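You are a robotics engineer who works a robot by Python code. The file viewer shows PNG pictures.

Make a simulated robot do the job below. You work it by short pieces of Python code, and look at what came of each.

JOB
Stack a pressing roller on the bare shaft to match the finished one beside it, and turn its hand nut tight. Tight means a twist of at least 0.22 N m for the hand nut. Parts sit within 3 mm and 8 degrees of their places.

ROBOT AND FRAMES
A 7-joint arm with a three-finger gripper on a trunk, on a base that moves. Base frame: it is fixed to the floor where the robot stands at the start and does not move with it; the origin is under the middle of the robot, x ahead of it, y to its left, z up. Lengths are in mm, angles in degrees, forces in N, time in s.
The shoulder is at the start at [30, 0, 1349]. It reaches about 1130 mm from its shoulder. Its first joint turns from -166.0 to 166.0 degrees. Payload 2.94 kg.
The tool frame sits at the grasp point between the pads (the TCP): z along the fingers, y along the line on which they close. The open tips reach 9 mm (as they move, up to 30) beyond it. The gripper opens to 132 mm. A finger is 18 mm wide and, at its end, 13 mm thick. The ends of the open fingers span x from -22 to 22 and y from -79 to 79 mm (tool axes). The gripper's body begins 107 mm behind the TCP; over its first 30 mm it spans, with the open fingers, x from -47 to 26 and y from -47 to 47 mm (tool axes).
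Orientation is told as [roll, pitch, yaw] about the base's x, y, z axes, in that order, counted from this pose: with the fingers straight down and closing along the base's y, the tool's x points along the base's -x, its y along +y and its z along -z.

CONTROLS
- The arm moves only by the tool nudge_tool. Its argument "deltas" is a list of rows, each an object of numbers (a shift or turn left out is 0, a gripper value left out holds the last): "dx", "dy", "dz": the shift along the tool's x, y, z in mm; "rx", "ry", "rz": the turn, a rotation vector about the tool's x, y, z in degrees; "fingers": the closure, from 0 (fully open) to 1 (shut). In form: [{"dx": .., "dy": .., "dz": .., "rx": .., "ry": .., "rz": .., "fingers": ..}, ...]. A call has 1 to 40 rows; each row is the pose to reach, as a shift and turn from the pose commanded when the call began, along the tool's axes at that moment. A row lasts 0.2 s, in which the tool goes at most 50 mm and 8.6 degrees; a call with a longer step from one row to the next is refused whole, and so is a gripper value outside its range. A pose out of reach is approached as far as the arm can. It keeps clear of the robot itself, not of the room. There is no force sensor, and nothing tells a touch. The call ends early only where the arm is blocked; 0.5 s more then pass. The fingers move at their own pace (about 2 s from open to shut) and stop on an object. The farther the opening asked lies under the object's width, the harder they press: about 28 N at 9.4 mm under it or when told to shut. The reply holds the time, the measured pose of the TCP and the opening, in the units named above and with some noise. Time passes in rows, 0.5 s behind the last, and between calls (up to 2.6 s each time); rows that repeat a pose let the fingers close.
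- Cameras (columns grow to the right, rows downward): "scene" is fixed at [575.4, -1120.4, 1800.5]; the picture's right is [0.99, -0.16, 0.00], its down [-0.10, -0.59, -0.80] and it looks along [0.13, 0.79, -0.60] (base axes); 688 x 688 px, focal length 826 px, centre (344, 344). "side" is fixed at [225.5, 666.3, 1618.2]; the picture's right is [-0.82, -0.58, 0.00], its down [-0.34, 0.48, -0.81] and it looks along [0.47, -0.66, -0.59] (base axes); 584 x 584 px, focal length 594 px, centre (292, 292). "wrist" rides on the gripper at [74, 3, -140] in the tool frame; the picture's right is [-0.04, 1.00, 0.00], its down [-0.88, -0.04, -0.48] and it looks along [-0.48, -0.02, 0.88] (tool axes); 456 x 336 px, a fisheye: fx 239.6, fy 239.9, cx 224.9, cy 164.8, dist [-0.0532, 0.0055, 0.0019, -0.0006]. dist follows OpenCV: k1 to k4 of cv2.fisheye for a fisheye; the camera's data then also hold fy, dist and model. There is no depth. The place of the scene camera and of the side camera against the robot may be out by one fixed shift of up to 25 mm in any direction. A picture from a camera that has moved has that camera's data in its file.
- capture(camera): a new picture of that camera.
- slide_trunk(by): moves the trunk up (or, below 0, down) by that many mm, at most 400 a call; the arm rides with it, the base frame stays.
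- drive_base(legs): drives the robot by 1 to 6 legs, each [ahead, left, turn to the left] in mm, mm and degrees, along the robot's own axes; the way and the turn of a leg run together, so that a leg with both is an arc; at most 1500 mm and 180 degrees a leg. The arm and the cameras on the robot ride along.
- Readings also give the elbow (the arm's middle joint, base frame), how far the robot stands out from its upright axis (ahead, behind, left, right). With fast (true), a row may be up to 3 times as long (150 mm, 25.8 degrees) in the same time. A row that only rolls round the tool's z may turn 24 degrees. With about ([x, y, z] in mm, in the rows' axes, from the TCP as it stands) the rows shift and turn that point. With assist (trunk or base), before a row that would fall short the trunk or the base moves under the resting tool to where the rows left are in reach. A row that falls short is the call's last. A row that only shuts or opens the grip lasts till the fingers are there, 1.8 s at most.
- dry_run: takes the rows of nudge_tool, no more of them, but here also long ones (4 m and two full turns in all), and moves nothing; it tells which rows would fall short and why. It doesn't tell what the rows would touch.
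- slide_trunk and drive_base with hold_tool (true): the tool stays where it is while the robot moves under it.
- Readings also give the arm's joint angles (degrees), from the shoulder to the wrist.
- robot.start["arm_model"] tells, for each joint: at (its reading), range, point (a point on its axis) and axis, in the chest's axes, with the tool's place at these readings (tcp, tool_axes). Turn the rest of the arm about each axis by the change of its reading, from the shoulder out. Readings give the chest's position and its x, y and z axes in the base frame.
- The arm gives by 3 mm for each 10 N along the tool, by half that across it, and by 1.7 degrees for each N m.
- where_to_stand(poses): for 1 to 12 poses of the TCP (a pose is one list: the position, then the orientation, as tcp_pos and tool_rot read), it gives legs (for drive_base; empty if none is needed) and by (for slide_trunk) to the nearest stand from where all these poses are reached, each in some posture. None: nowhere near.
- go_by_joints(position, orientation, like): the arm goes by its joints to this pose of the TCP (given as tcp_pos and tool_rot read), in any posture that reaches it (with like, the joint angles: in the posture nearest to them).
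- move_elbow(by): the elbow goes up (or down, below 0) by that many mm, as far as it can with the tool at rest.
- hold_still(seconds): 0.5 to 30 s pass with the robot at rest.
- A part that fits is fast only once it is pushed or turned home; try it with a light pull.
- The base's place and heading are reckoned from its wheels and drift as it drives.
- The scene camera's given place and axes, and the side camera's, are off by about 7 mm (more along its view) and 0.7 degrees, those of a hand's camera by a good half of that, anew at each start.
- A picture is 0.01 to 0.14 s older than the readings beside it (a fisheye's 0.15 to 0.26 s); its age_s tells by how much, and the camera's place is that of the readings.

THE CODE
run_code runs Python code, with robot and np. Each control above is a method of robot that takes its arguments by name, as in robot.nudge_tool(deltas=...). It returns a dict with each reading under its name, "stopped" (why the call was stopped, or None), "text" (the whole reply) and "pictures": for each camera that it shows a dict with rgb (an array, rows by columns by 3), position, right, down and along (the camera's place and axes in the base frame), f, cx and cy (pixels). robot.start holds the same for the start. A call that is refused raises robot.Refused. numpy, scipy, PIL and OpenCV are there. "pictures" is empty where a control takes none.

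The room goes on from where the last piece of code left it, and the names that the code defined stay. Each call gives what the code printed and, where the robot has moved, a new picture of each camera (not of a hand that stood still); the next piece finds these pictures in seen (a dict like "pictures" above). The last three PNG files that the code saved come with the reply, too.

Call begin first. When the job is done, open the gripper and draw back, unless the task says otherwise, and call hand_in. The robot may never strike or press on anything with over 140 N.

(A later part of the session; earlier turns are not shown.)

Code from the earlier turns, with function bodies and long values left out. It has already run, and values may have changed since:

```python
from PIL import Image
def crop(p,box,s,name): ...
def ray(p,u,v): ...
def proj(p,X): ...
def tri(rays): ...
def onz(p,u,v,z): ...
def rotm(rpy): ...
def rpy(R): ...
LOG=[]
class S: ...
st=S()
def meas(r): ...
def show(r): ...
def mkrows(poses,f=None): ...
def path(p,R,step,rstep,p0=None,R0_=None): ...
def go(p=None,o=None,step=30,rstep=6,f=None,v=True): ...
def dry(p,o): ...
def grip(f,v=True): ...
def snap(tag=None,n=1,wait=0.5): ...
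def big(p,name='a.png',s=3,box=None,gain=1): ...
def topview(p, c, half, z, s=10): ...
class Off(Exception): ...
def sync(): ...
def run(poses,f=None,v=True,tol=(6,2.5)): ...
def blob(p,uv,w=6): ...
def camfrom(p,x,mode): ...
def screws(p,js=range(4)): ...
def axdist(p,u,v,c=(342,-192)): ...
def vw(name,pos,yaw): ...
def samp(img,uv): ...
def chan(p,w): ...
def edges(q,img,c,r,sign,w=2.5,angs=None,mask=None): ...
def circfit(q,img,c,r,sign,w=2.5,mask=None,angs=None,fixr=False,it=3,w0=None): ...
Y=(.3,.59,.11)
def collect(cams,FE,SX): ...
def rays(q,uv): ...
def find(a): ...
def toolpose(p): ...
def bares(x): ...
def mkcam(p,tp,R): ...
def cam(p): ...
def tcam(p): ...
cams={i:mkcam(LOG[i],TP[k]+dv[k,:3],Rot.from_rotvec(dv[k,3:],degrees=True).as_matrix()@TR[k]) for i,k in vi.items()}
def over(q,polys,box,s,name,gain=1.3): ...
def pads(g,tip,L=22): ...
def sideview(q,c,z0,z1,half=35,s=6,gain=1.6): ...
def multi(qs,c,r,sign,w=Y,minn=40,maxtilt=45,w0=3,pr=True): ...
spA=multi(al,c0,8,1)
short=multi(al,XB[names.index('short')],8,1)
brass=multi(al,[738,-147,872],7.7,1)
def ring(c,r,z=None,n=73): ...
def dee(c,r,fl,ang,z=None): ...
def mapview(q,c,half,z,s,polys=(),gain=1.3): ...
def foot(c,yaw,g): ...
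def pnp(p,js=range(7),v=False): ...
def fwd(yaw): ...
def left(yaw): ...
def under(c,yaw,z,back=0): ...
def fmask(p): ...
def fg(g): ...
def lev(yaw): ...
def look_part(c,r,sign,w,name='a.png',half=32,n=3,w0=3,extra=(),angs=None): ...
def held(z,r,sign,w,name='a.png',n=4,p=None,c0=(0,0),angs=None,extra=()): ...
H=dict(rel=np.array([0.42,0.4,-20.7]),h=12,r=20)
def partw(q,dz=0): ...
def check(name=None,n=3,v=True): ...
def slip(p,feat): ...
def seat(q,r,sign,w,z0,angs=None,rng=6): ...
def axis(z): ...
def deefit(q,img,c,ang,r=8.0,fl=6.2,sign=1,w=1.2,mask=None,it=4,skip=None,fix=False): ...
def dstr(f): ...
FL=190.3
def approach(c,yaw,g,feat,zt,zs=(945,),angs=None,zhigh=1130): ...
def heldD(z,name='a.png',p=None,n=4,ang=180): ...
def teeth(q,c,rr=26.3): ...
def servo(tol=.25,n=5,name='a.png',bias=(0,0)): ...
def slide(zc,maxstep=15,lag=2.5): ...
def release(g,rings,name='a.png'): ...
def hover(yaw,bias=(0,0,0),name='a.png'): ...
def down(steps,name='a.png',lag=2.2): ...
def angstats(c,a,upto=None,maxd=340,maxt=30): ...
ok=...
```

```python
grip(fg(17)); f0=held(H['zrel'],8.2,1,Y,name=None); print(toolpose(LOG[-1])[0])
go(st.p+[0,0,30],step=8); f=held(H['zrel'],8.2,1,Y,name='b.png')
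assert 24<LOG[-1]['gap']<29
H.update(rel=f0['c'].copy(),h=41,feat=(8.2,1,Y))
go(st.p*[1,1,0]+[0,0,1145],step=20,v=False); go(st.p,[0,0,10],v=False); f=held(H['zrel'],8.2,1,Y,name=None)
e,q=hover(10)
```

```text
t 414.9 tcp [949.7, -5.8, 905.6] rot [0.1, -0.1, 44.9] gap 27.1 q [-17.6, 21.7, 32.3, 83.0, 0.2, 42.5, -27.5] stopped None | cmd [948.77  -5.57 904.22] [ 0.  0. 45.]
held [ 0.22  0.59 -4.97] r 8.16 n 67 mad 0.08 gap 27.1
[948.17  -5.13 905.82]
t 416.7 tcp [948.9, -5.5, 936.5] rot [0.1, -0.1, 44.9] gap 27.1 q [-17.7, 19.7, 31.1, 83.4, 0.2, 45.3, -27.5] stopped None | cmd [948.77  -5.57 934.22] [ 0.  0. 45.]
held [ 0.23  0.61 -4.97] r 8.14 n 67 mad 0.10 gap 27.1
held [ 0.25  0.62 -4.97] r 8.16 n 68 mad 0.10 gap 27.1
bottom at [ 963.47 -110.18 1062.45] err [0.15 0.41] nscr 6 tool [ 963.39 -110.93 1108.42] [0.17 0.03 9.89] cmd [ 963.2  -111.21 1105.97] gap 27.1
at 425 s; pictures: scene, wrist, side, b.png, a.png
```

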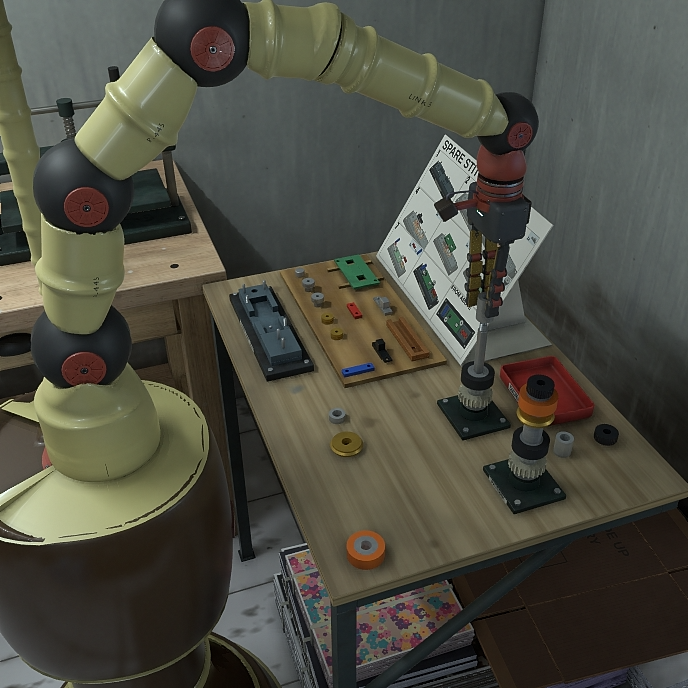

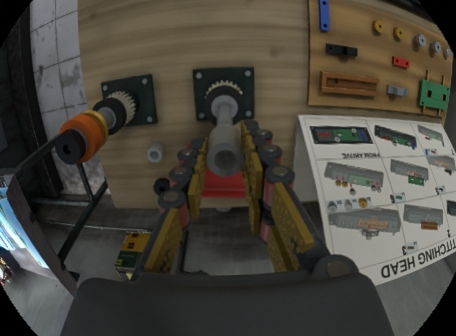

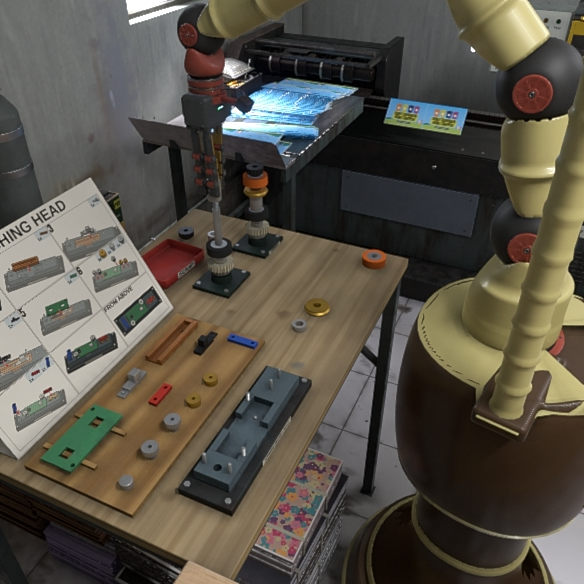

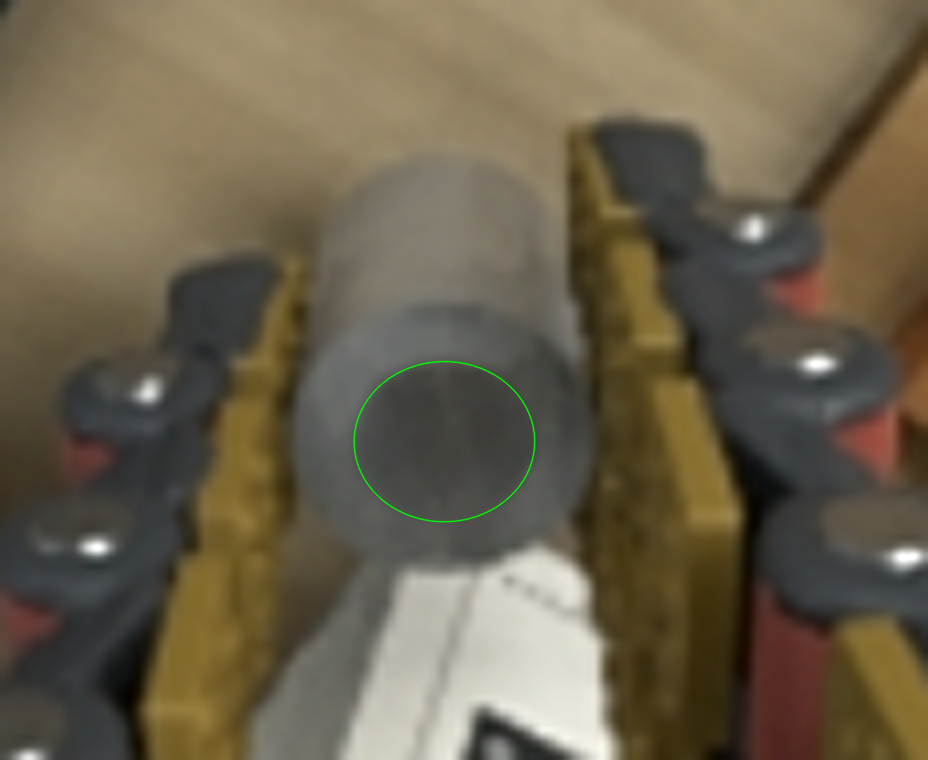

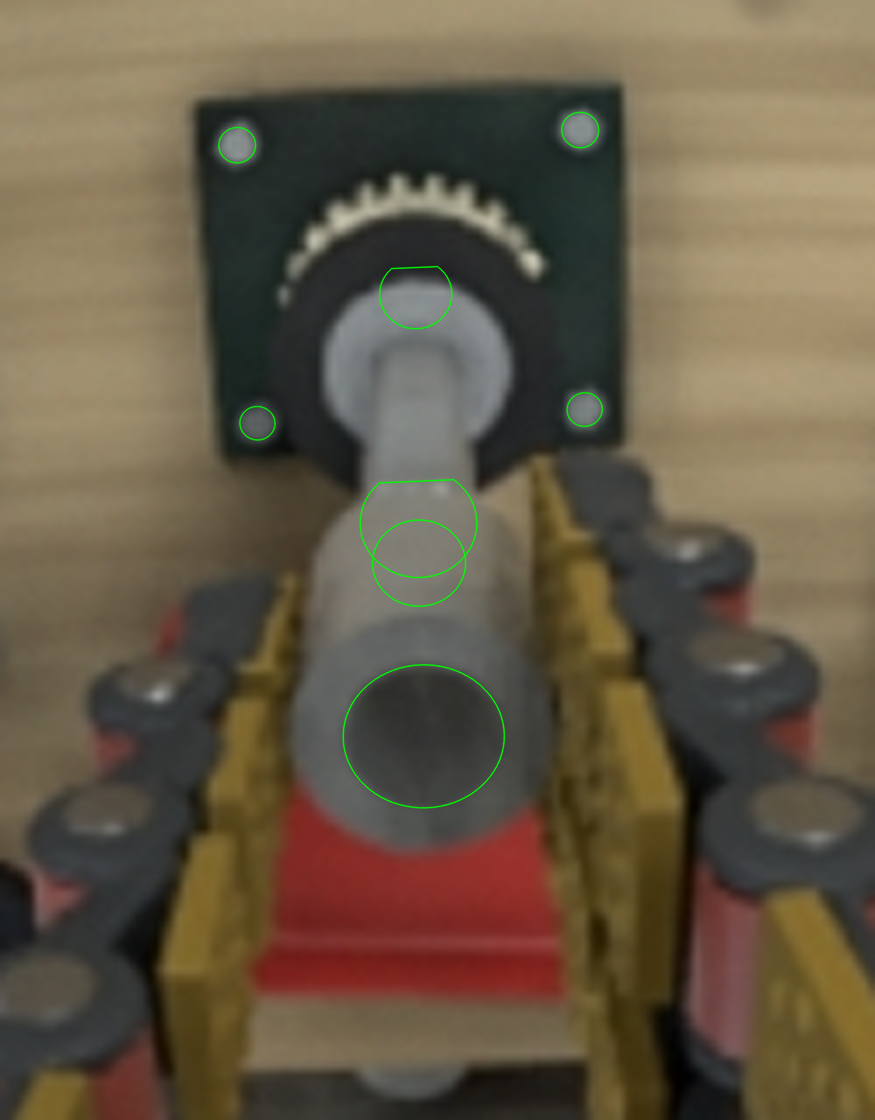

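```python
ok=down([5,5,5,3,2.5,2.5,3,4,5,6,8])
if ok and slide(1002.5,12):
    q=release(46,[(14,998.5),(14,958)],'b.png')
    go(st.p*[1,1,0]+[0,0,1130],step=15)
```

```text
bottom z 1056.7 err [-0.17  0.31] lag -0.6 slip [0.03 0.05] r 8.15 rot [ 0.16 -0.02  9.89] gap 27.1 n 7
bottom z 1052.7 err [0.13 0.25] lag 0.3 slip [-0.04 -0.01] r 8.11 rot [0.12 0.03 9.89] gap 27.1 n 6
bottom z 1047.1 err [-0.64  0.45] lag -0.2 slip [-0.03  0.06] r 8.18 rot [ 0.18 -0.02  9.89] gap 27.1 n 6
bottom z 1043.7 err [-0.26  0.03] lag -0.6 slip [-0.03  0.04] r 8.12 rot [0.11 0.02 9.87] gap 27.1 n 6
bottom z 1041.8 err [-0.2  0.3] lag -0.0 slip [-0.05 -0.02] r 8.12 rot [0.14 0.01 9.92] gap 27.1 n 5
bottom z 1038.5 err [ 0.18 -0.19] lag -0.9 slip [ 0.04 -0.02] r 8.14 rot [0.14 0.08 9.9 ] gap 27.1 n 6
bottom z 1036.3 err [-0.19  0.38] lag -0.0 slip [0.04 0.  ] r 8.07 rot [0.11 0.09 9.93] gap 27.1 n 6
bottom z 1031.9 err [-0.47 -0.05] lag -0.4 slip [-0.13 -0.27] r 7.86 rot [0.1  0.03 9.86] gap 27.1 n 6
bottom z 1027.4 err [-0.31  0.23] lag 0.0 slip [ 0.05 -0.  ] r 8.03 rot [ 0.13 -0.01  9.93] gap 27.1 n 6
bottom z 1020.4 err [-0.7   0.38] lag -1.0 slip [-0.5  -0.32] r 7.72 rot [0.1  0.05 9.95] gap 27.1 n 6
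bottom z 1014.1 err [-0.45  0.27] lag 0.8 slip [-0.18 -0.08] r 8.15 rot [0.12 0.   9.89] gap 27.1 n 6
bottom z 1001.3 err [-0.48  0.23] lag -0.7 gap 27.1
bottom z 989.0 err [-0.17  0.3 ] lag -1.0 gap 27.1
bottom z 976.8 err [-0.38  0.28] lag -1.2 gap 27.1
bottom z 965.0 err [-0.23  0.22] lag -1.0 gap 27.1
bottom z 958.5 err [-0.44  0.26] lag -1.0 gap 27.1
t 455.9 tcp [961.8, -112.7, 1133.0] rot [0.0, 0.1, 9.9] gap 46.2 q [-7.4, 10.7, 21.8, 81.4, 0.2, 65.9, -2.6] stopped None | cmd [ 963.2  -111.21 1130.  ] [ 0.  0. 10.]
at 456 s; pictures: scene, wrist, side, a.png, b.png
```

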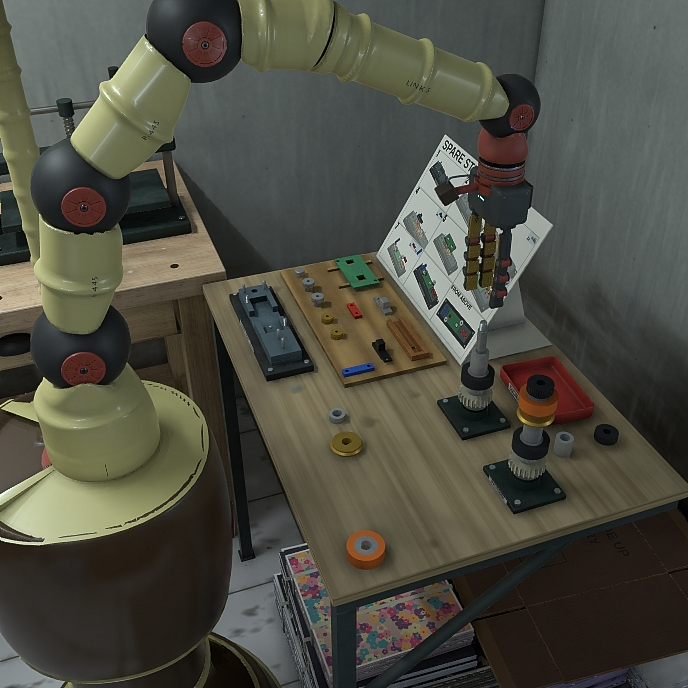

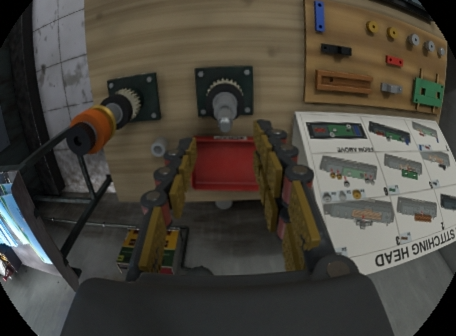

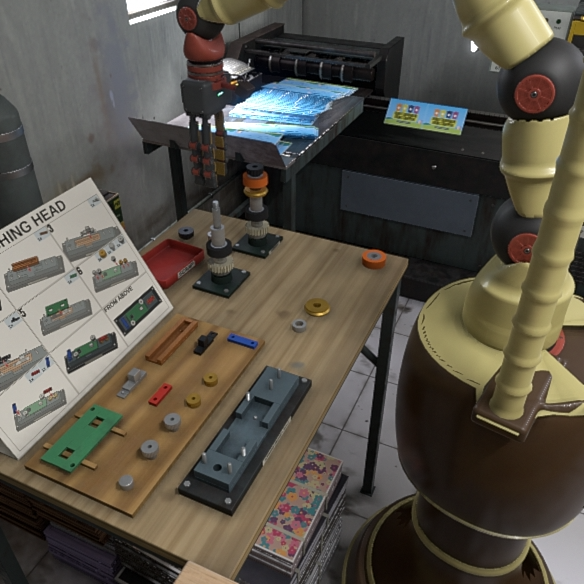

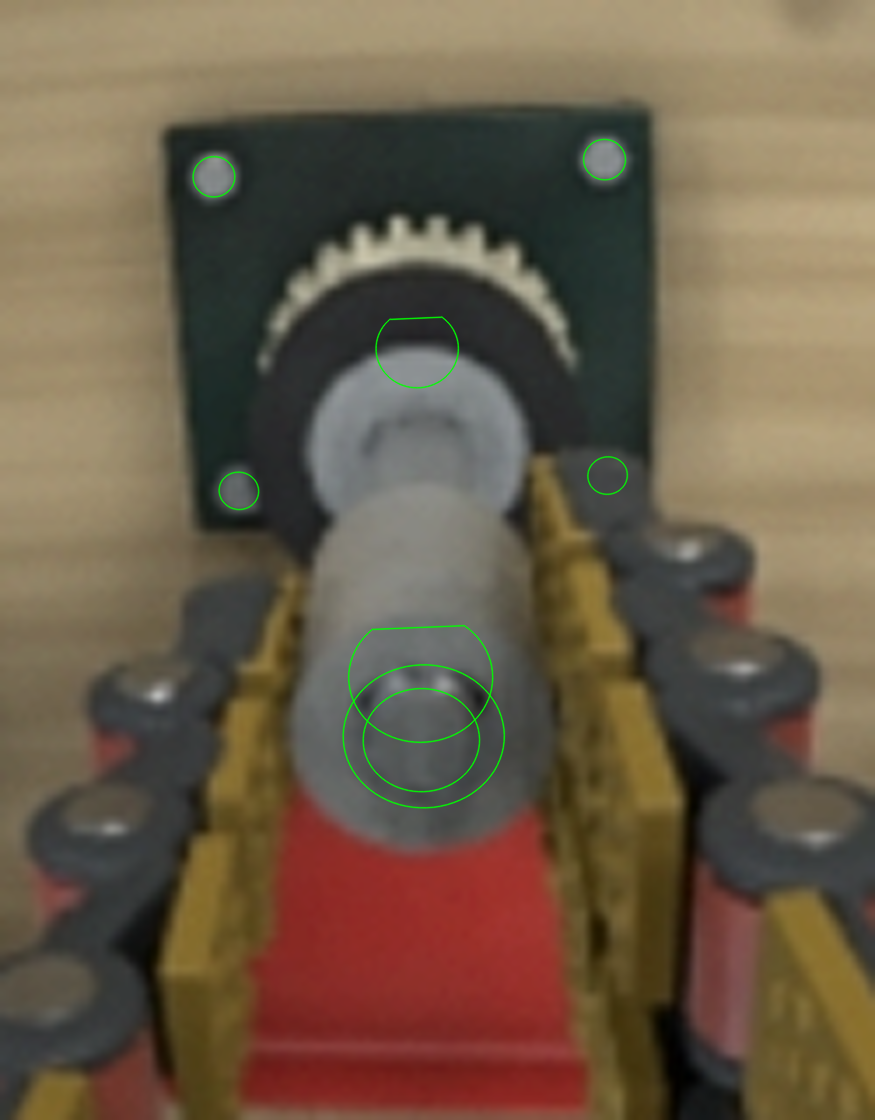

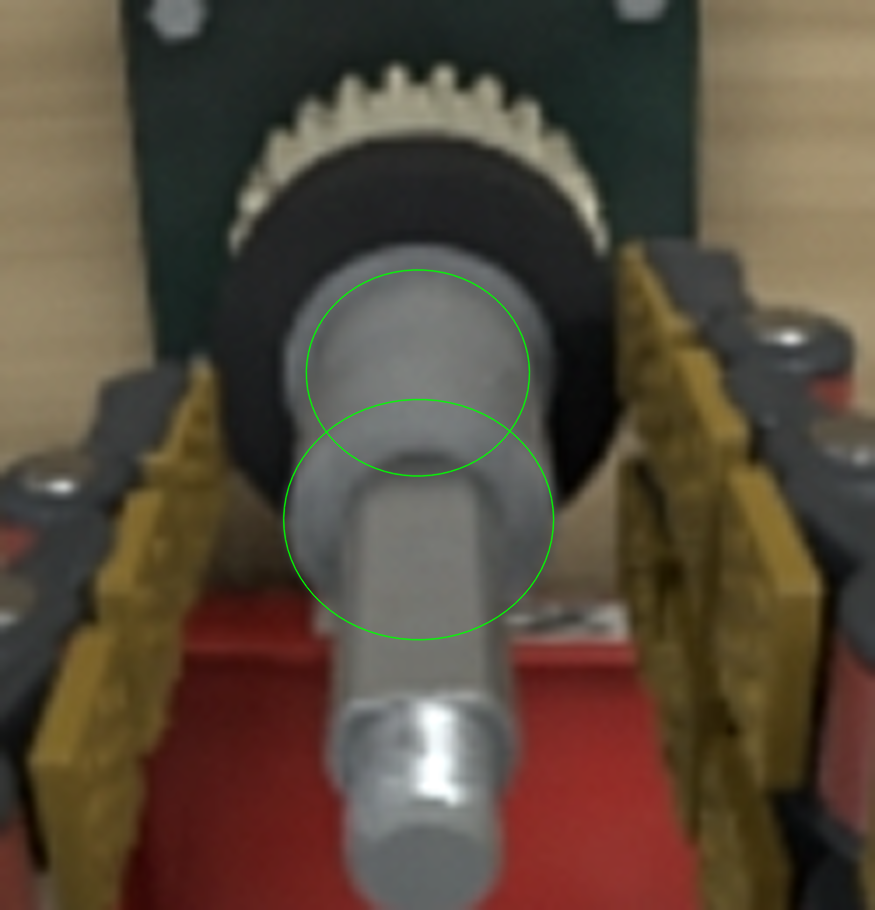

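```python
approach(brass,119.4,68,(8.1,1,Y),891,(950,912),angs=np.arange(350,612,4))
heldD(H['zrel'],'b.png',LOG[-1])
```

```text
part [ 738.38 -148.11  871.28] r 8.02 n 66 mad 0.19 tool [ 738.57 -147.45  951.45] [ -0.27  -0.07 119.11] rel fwd/left/up [ -0.48   0.49 -80.18] gap 67.8
part [ 738.54 -147.8   871.28] r 8.10 n 66 mad 0.12 tool [ 738.76 -147.99  914.32] [ -0.24  -0.01 119.15] rel fwd/left/up [  0.27   0.09 -43.04] gap 67.8
part [ 738.85 -148.94  871.28] r 8.13 n 66 mad 0.08 tool [ 739.41 -148.85  890.21] [ -0.26  -0.01 119.02] rel fwd/left/up [  0.2    0.53 -18.93] gap 67.8
t 465.8 tcp [739.7, -148.2, 889.9] rot [-0.2, 0.0, 119.1] gap 67.8 q [-6.5, -6.1, 45.1, 115.3, 0.3, 25.4, -112.9] stopped None | cmd [ 738.68 -147.99  888.68] [  0.    0.  119.4]
heldD c [  0.2    0.63 -18.93] r 8.13 fl 6.46 ang 180.4 mad 0.05 n 67 gap 67.8
at 466 s; pictures: scene, wrist, side, a.png, b.png
```

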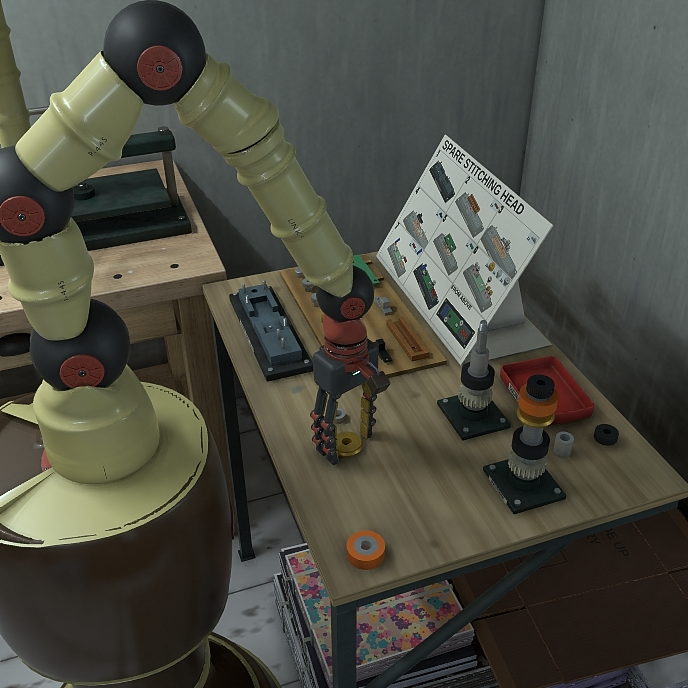

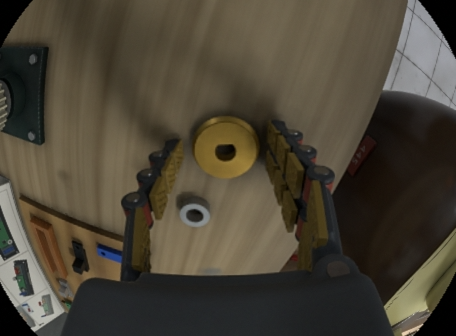

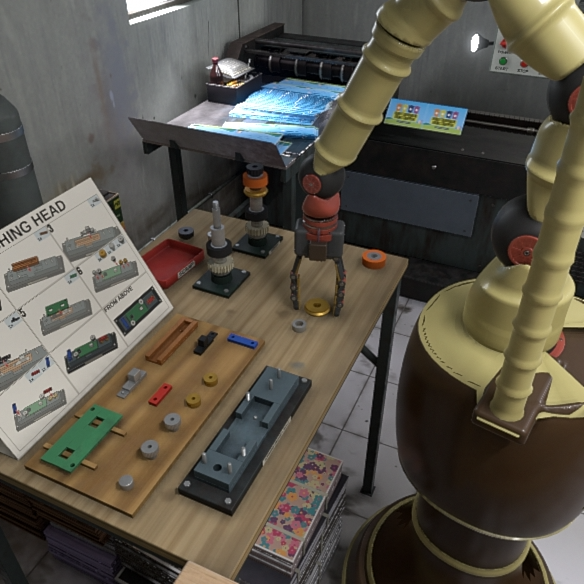

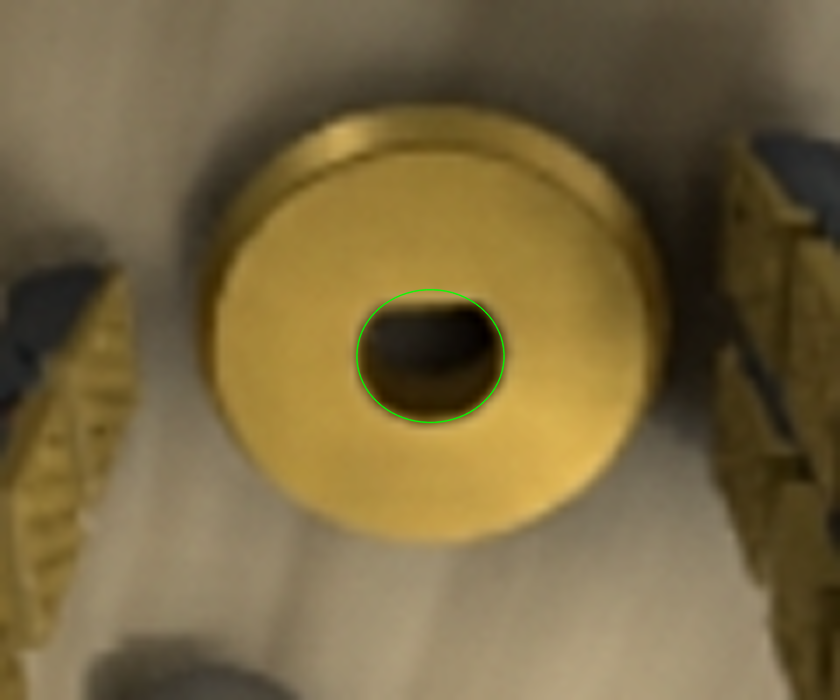

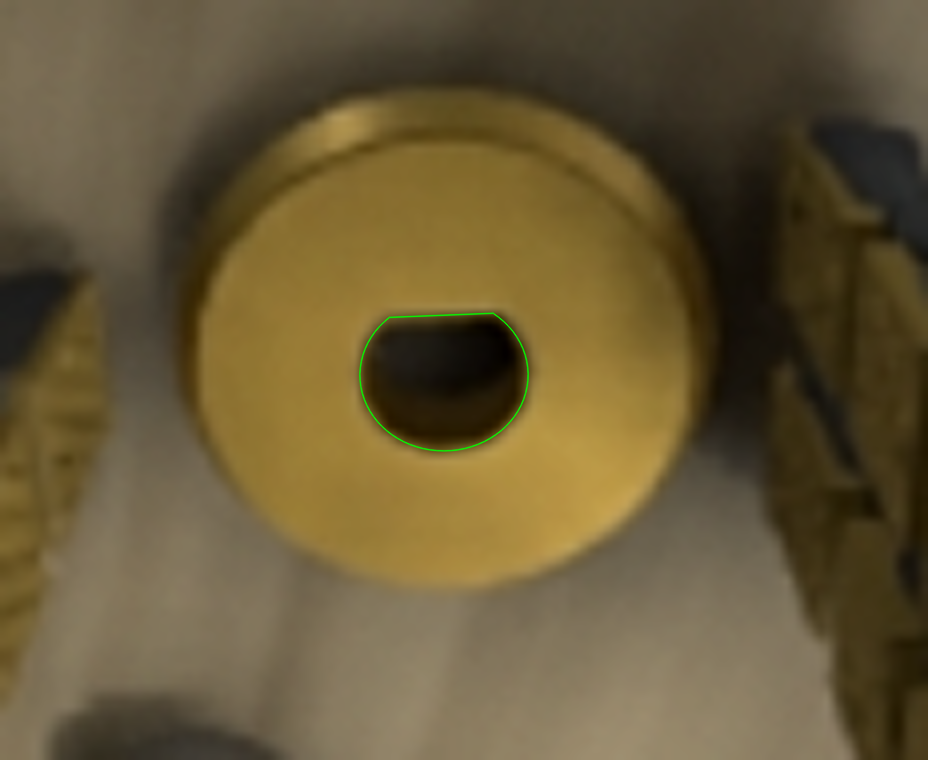

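```python
go(st.p+[0,0,.7],v=False); 
grip(fg(42)); p=snap('held',4); zr=871.3-toolpose(p)[0][2]; print(zr); d0=heldD(zr,None,p)
go(st.p+[0,0,30],step=8); d1=heldD(zr,'b.png')
go(st.p*[1,1,0]+[0,0,1135],step=20,v=False); go([840,-150,1135],[0,0,10],step=25,rstep=8,v=False); d2=heldD(zr,'a.png')
```

```text
t 467.5 tcp [739.1, -147.6, 890.3] rot [-0.1, 0.0, 119.1] gap 50.9 q [-6.6, -6.1, 45.0, 115.3, 0.2, 25.5, -112.7] stopped None | cmd [ 738.68 -147.99  889.38] [  0.    0.  119.4]
-19.197377068157948
heldD c [ -0.14   0.56 -19.2 ] r 8.10 fl 6.18 ang 178.2 mad 0.06 n 66 gap 50.9
t 469.4 tcp [739.1, -147.4, 920.2] rot [-0.1, 0.0, 119.1] gap 50.9 q [-6.5, -8.9, 42.5, 116.5, 0.2, 29.7, -112.7] stopped None | cmd [ 738.68 -147.99  919.38] [  0.    0.  119.4]
heldD c [ -0.31   0.62 -19.2 ] r 8.25 fl 6.14 ang 178.2 mad 0.09 n 57 gap 50.9
heldD c [ -0.     0.56 -19.2 ] r 8.15 fl 6.35 ang 178.3 mad 0.07 n 66 gap 50.9
at 476 s; pictures: scene, wrist, side, b.png, a.png
```

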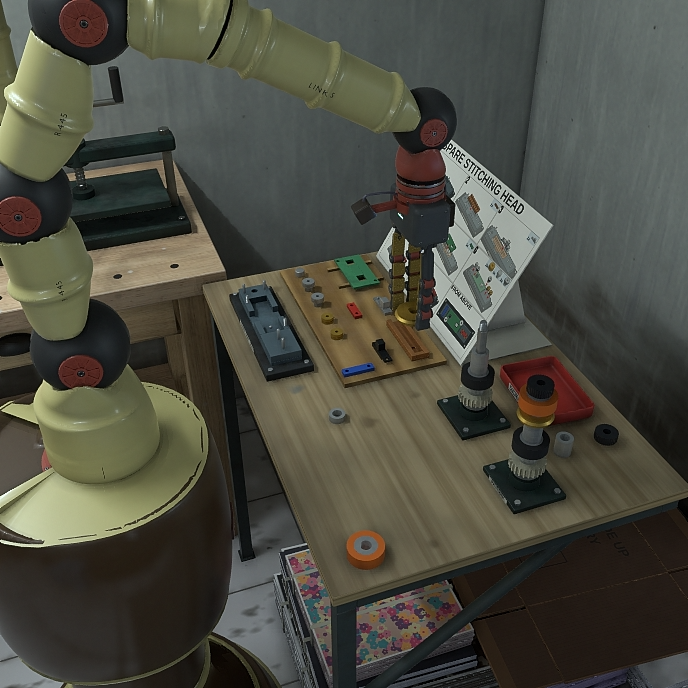

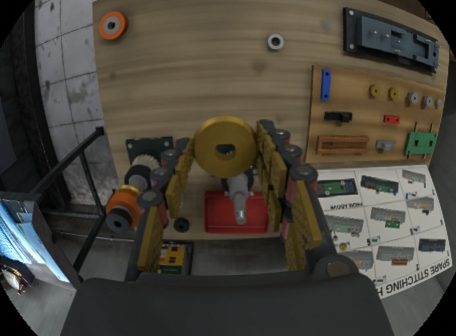

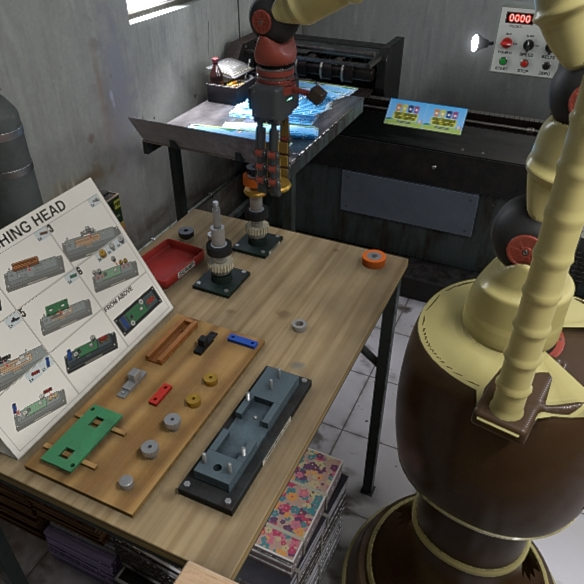

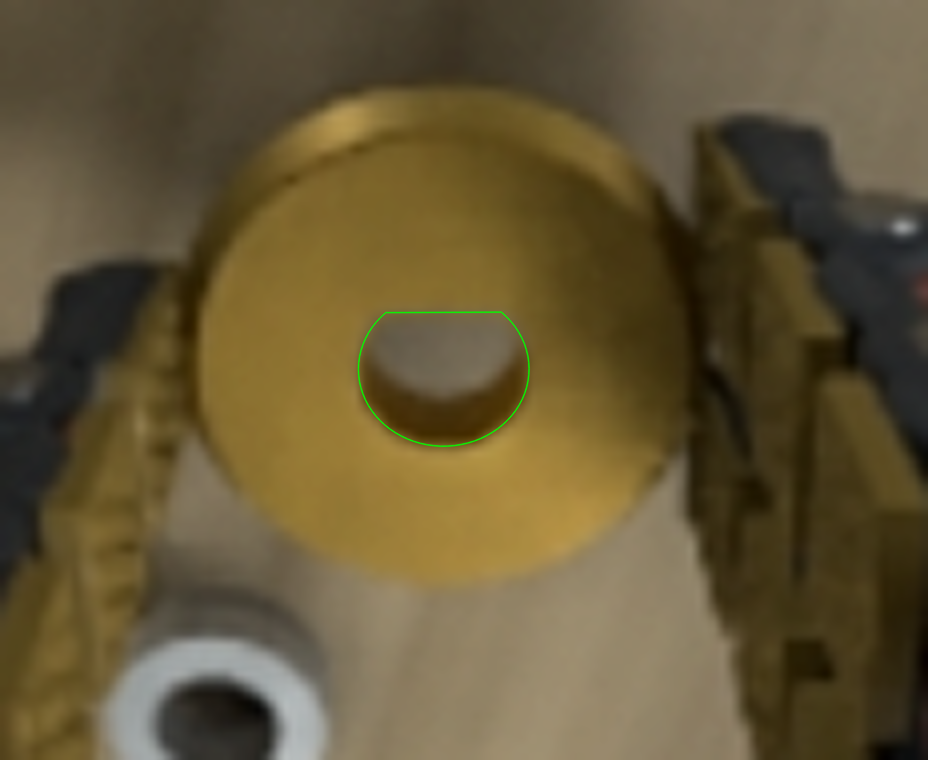

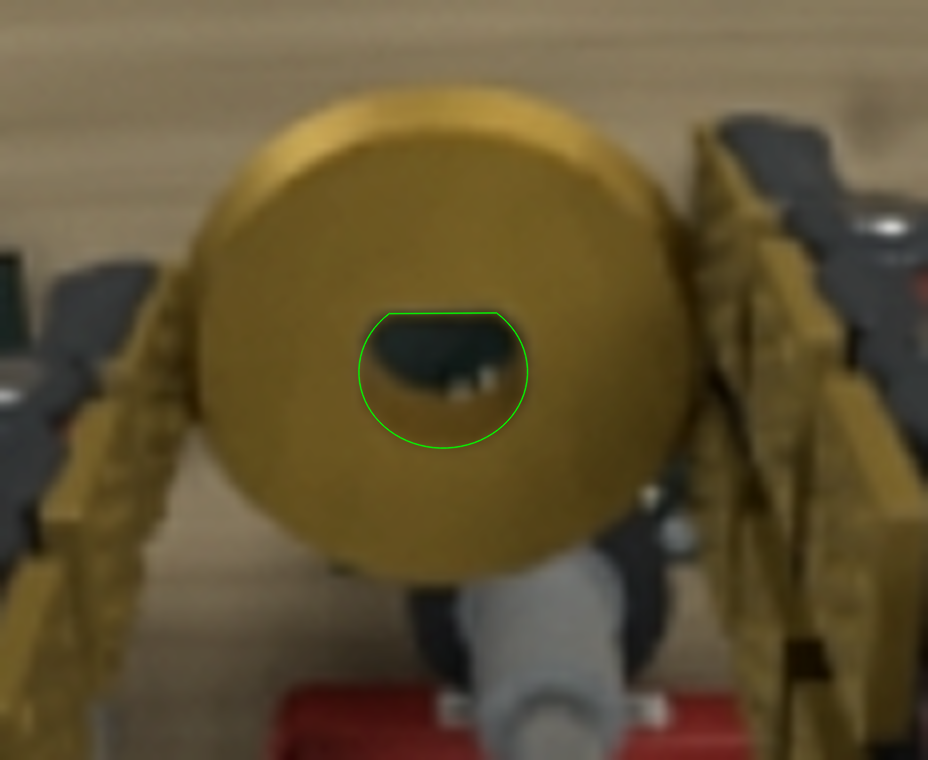

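```python
H.update(rel=np.array([-.1,.57,-19.2]),h=12,feat=(8.1,1,Y))
e,q=hover(10.5,fwd(FL)*.5)
ok=down([4,4,4,3])
if ok:
    go(st.p-fwd(FL)*.4,v=False); ok=down([2.5,2.5,2.5,2.5,3,4,5])
```

```text
bottom at [ 962.73 -111.11 1061.62] err [-0.59 -0.52] nscr 7 tool [ 962.84 -111.82 1092.82] [ 0.28 -0.22 10.28] cmd [ 963.02 -111.22 1091.2 ] gap 50.9
bottom z 1058.0 err [-0.32 -0.43] lag 0.5 slip [0.55 0.02] r 7.87 rot [ 0.22 -0.25 10.26] gap 50.9 n 7
bottom z 1053.9 err [-0.67 -0.27] lag 0.3 slip [ 0.42 -0.04] r 7.92 rot [ 0.25 -0.23 10.26] gap 50.9 n 7
bottom z 1050.1 err [-0.53 -0.24] lag 0.6 slip [0.22 0.02] r 8.01 rot [ 0.25 -0.2  10.25] gap 50.9 n 7
bottom z 1047.5 err [-0.52  0.21] lag 1.0 slip [ 0.37 -0.01] r 7.90 rot [ 0.27 -0.24 10.29] gap 50.9 n 7
bottom z 1044.7 err [-0.24 -0.33] lag -0.3 slip [0.01 0.09] r 8.14 rot [ 0.32 -0.26 10.27] gap 50.9 n 6
bottom z 1042.5 err [-0.25 -0.34] lag -0.0 slip [0.1  0.02] r 8.15 rot [ 0.27 -0.23 10.27] gap 50.9 n 6
bottom z 1040.0 err [-0.01 -0.13] lag -0.0 slip [0.3  0.01] r 8.20 rot [ 0.27 -0.21 10.28] gap 50.9 n 7
bottom z 1037.2 err [ 0.09 -0.42] lag -0.3 slip [0.13 0.17] r 8.30 rot [ 0.36 -0.28 10.32] gap 50.9 n 7
bottom z 1034.4 err [-0.22 -0.12] lag -0.1 slip [ 0.32 -0.01] r 8.39 rot [ 0.26 -0.4  10.29] gap 50.9 n 6
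bottom z 1029.9 err [-0.05  0.09] lag -0.6 slip [ 0.13 -1.05] r 9.44 rot [ 0.3  -0.25 10.26] gap 50.9 n 6
bottom z 1026.0 err [-0.12  0.14] lag 0.5 slip [2.17 0.07] r 10.63 rot [ 0.31 -0.26 10.29] gap 50.9 n 6
at 498 s; pictures: scene, wrist, side, a.png
```

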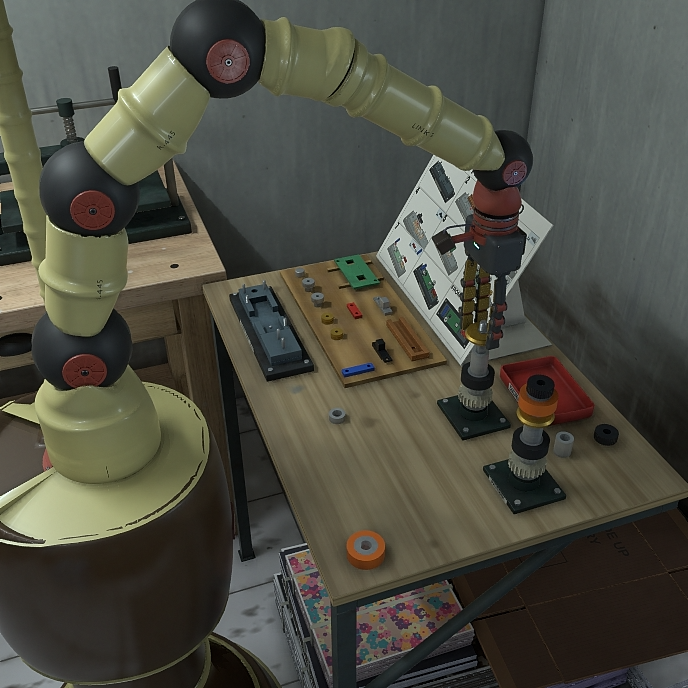

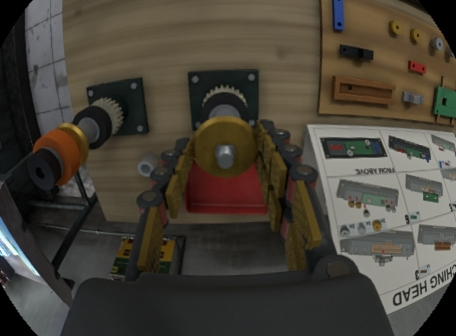

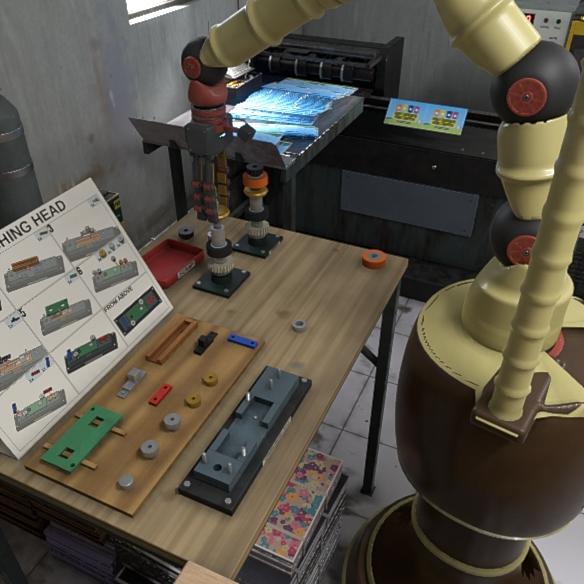

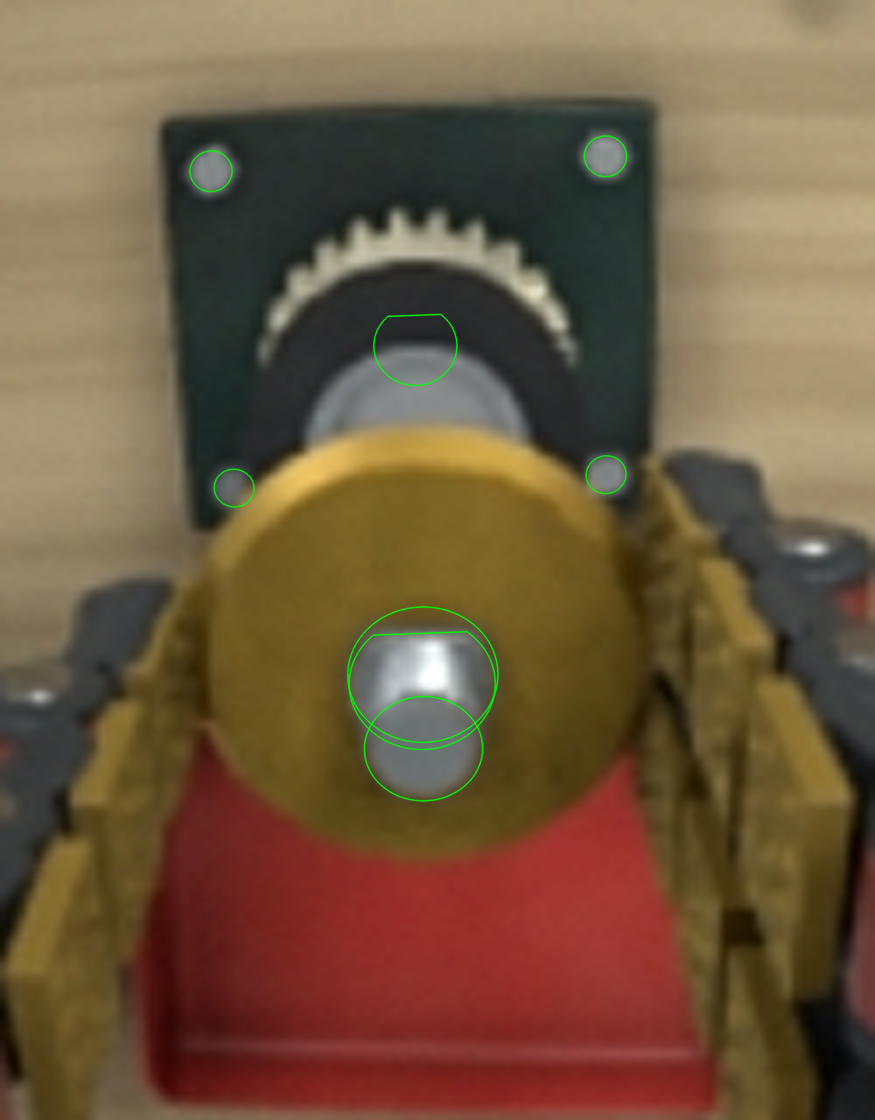

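```python
if slide(1028,10):
    q=release(68,[(24,1010.5),(26,1004.5)],'b.png')
    go(st.p*[1,1,0]+[0,0,1130],step=15)
    approach(short,10,44,(8.1,1,Y),891.5,(950,912))
```

```text
bottom z 1015.0 err [ 0.1  -0.15] lag -0.9 gap 50.9
bottom z 1005.1 err [ 0.25 -0.16] lag -0.8 gap 50.9
bottom z 999.2 err [0.2  0.16] lag -0.5 gap 50.9
t 507.0 tcp [962.7, -111.8, 1131.1] rot [0.3, -0.2, 10.3] gap 68.3 q [-7.4, 10.8, 21.0, 81.9, 0.3, 65.9, -3.0] stopped None | cmd [ 963.42 -111.14 1130.  ] [ 0.   0.  10.5]
part [734.99 -76.64 871.33] r 8.11 n 72 mad 0.11 tool [734.62 -75.98 951.75] [ 0.1  -0.09  9.78] rel fwd/left/up [  0.24  -0.72 -80.42] gap 44.4
part [734.72 -76.3  871.33] r 8.24 n 72 mad 0.09 tool [735.16 -76.04 914.05] [ 0.11 -0.08  9.82] rel fwd/left/up [ -0.48  -0.18 -42.72] gap 44.4
part [735.08 -76.49 871.33] r 8.26 n 72 mad 0.10 tool [734.63 -76.45 891.88] [ 0.13 -0.06  9.84] rel fwd/left/up [  0.44  -0.12 -20.55] gap 44.4
t 516.0 tcp [735.3, -76.9, 891.7] rot [0.1, -0.1, 9.8] gap 44.4 q [-17.2, -4.6, 43.9, 114.2, 0.4, 26.2, 6.9] stopped None | cmd [734.65 -77.78 889.45] [ 0.  0. 10.]
at 516 s; pictures: scene, wrist, side, b.png, a.png
```

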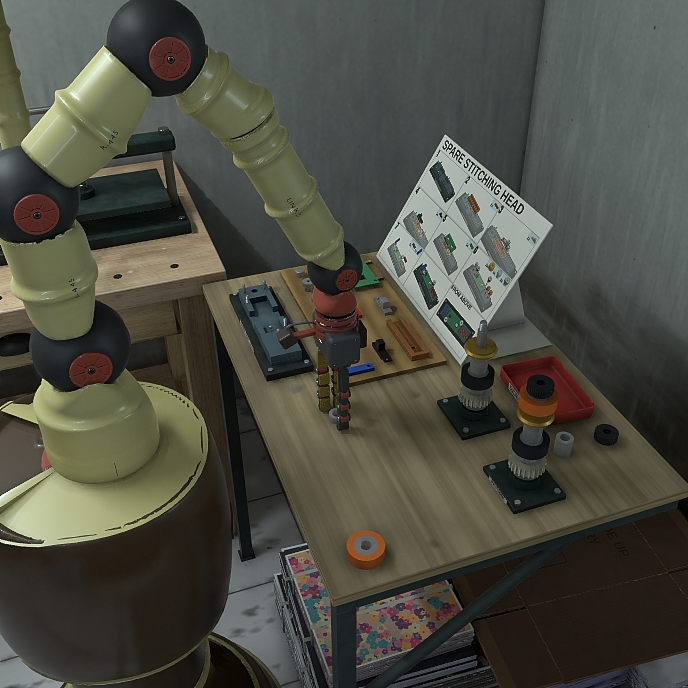

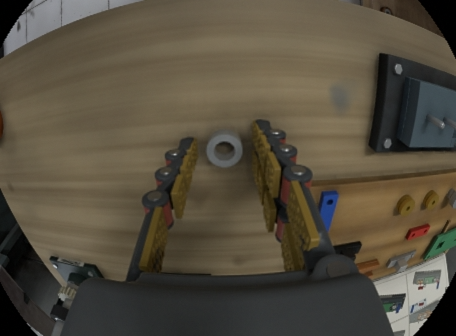

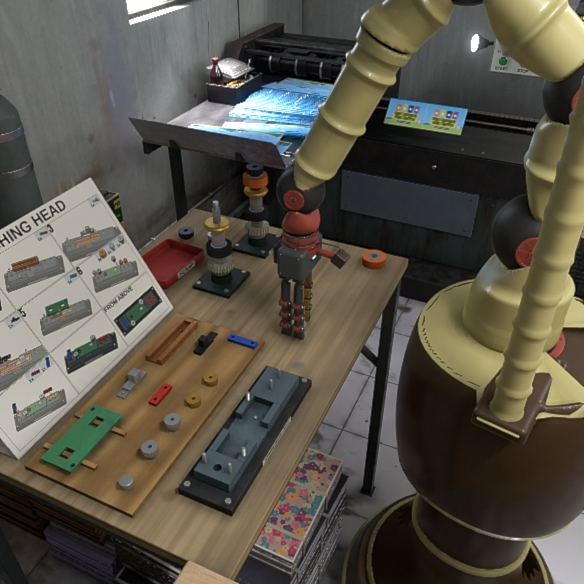

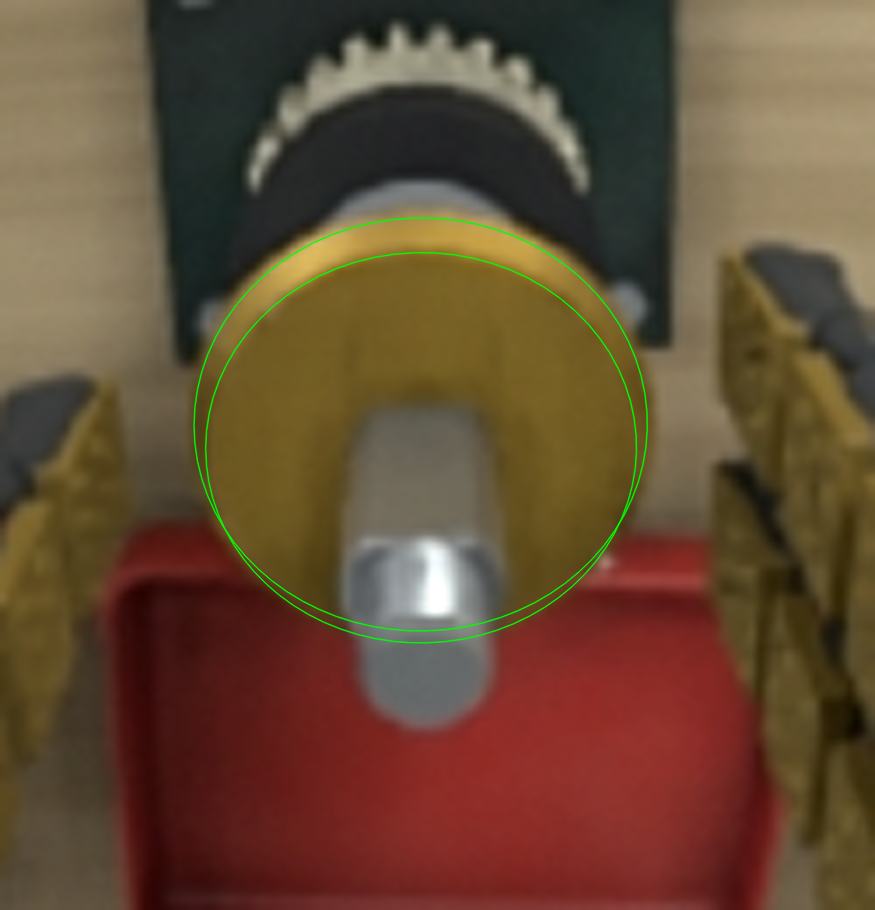

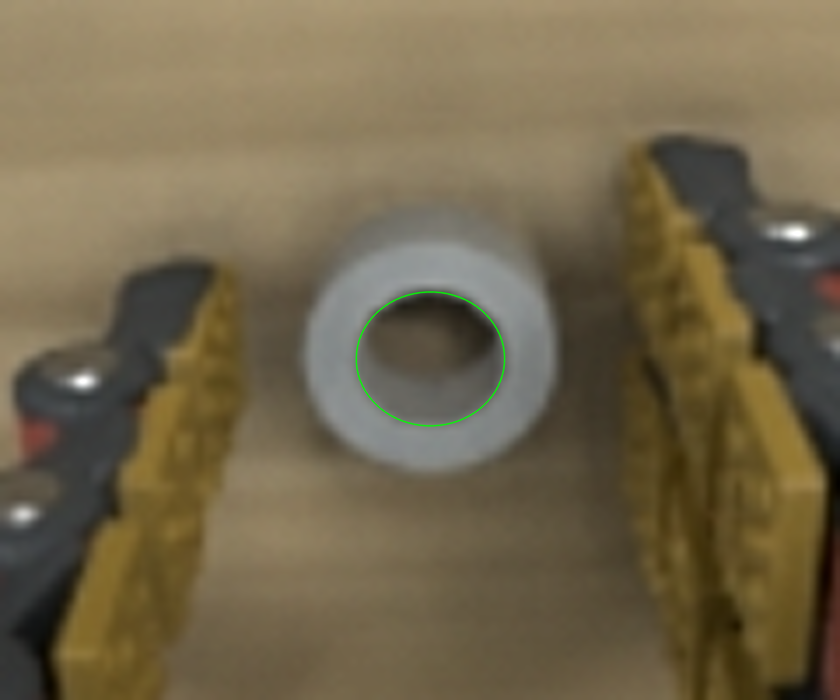

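```python
grip(fg(17)); p=snap('held',4); zr=871.4-toolpose(p)[0][2]; f0=held(zr,8.2,1,Y,name=None,p=p)
go(st.p+[0,0,30],step=8); f=held(zr,8.2,1,Y,name='b.png')
assert 24<LOG[-1]['gap']<29
H.update(rel=f0['c'].copy(),h=12,feat=(8.2,1,Y))
go(st.p*[1,1,0]+[0,0,1135],step=20,v=False)
e,q=hover(10)
```

```text
t 517.2 tcp [735.0, -76.8, 891.1] rot [0.0, 0.0, 9.8] gap 26.7 q [-17.2, -4.5, 44.0, 114.2, 0.4, 26.2, 7.0] stopped None | cmd [734.65 -77.78 889.45] [ 0.  0. 10.]
held [  0.55   0.63 -19.93] r 8.21 n 68 mad 0.12 gap 26.7
t 518.9 tcp [733.9, -77.1, 921.8] rot [0.0, -0.1, 9.8] gap 26.7 q [-17.2, -7.2, 41.5, 115.3, 0.3, 30.2, 7.1] stopped None | cmd [734.65 -77.78 919.45] [ 0.  0. 10.]
held [  0.45   0.65 -19.93] r 8.13 n 58 mad 0.13 gap 26.7
bottom at [ 962.84 -110.75 1061.29] err [-0.48 -0.16] nscr 5 tool [ 962.32 -111.47 1093.23] [-0.01 -0.14  9.89] cmd [ 962.88 -111.3  1091.93] gap 26.7
at 527 s; pictures: scene, wrist, side, b.png, a.png
```

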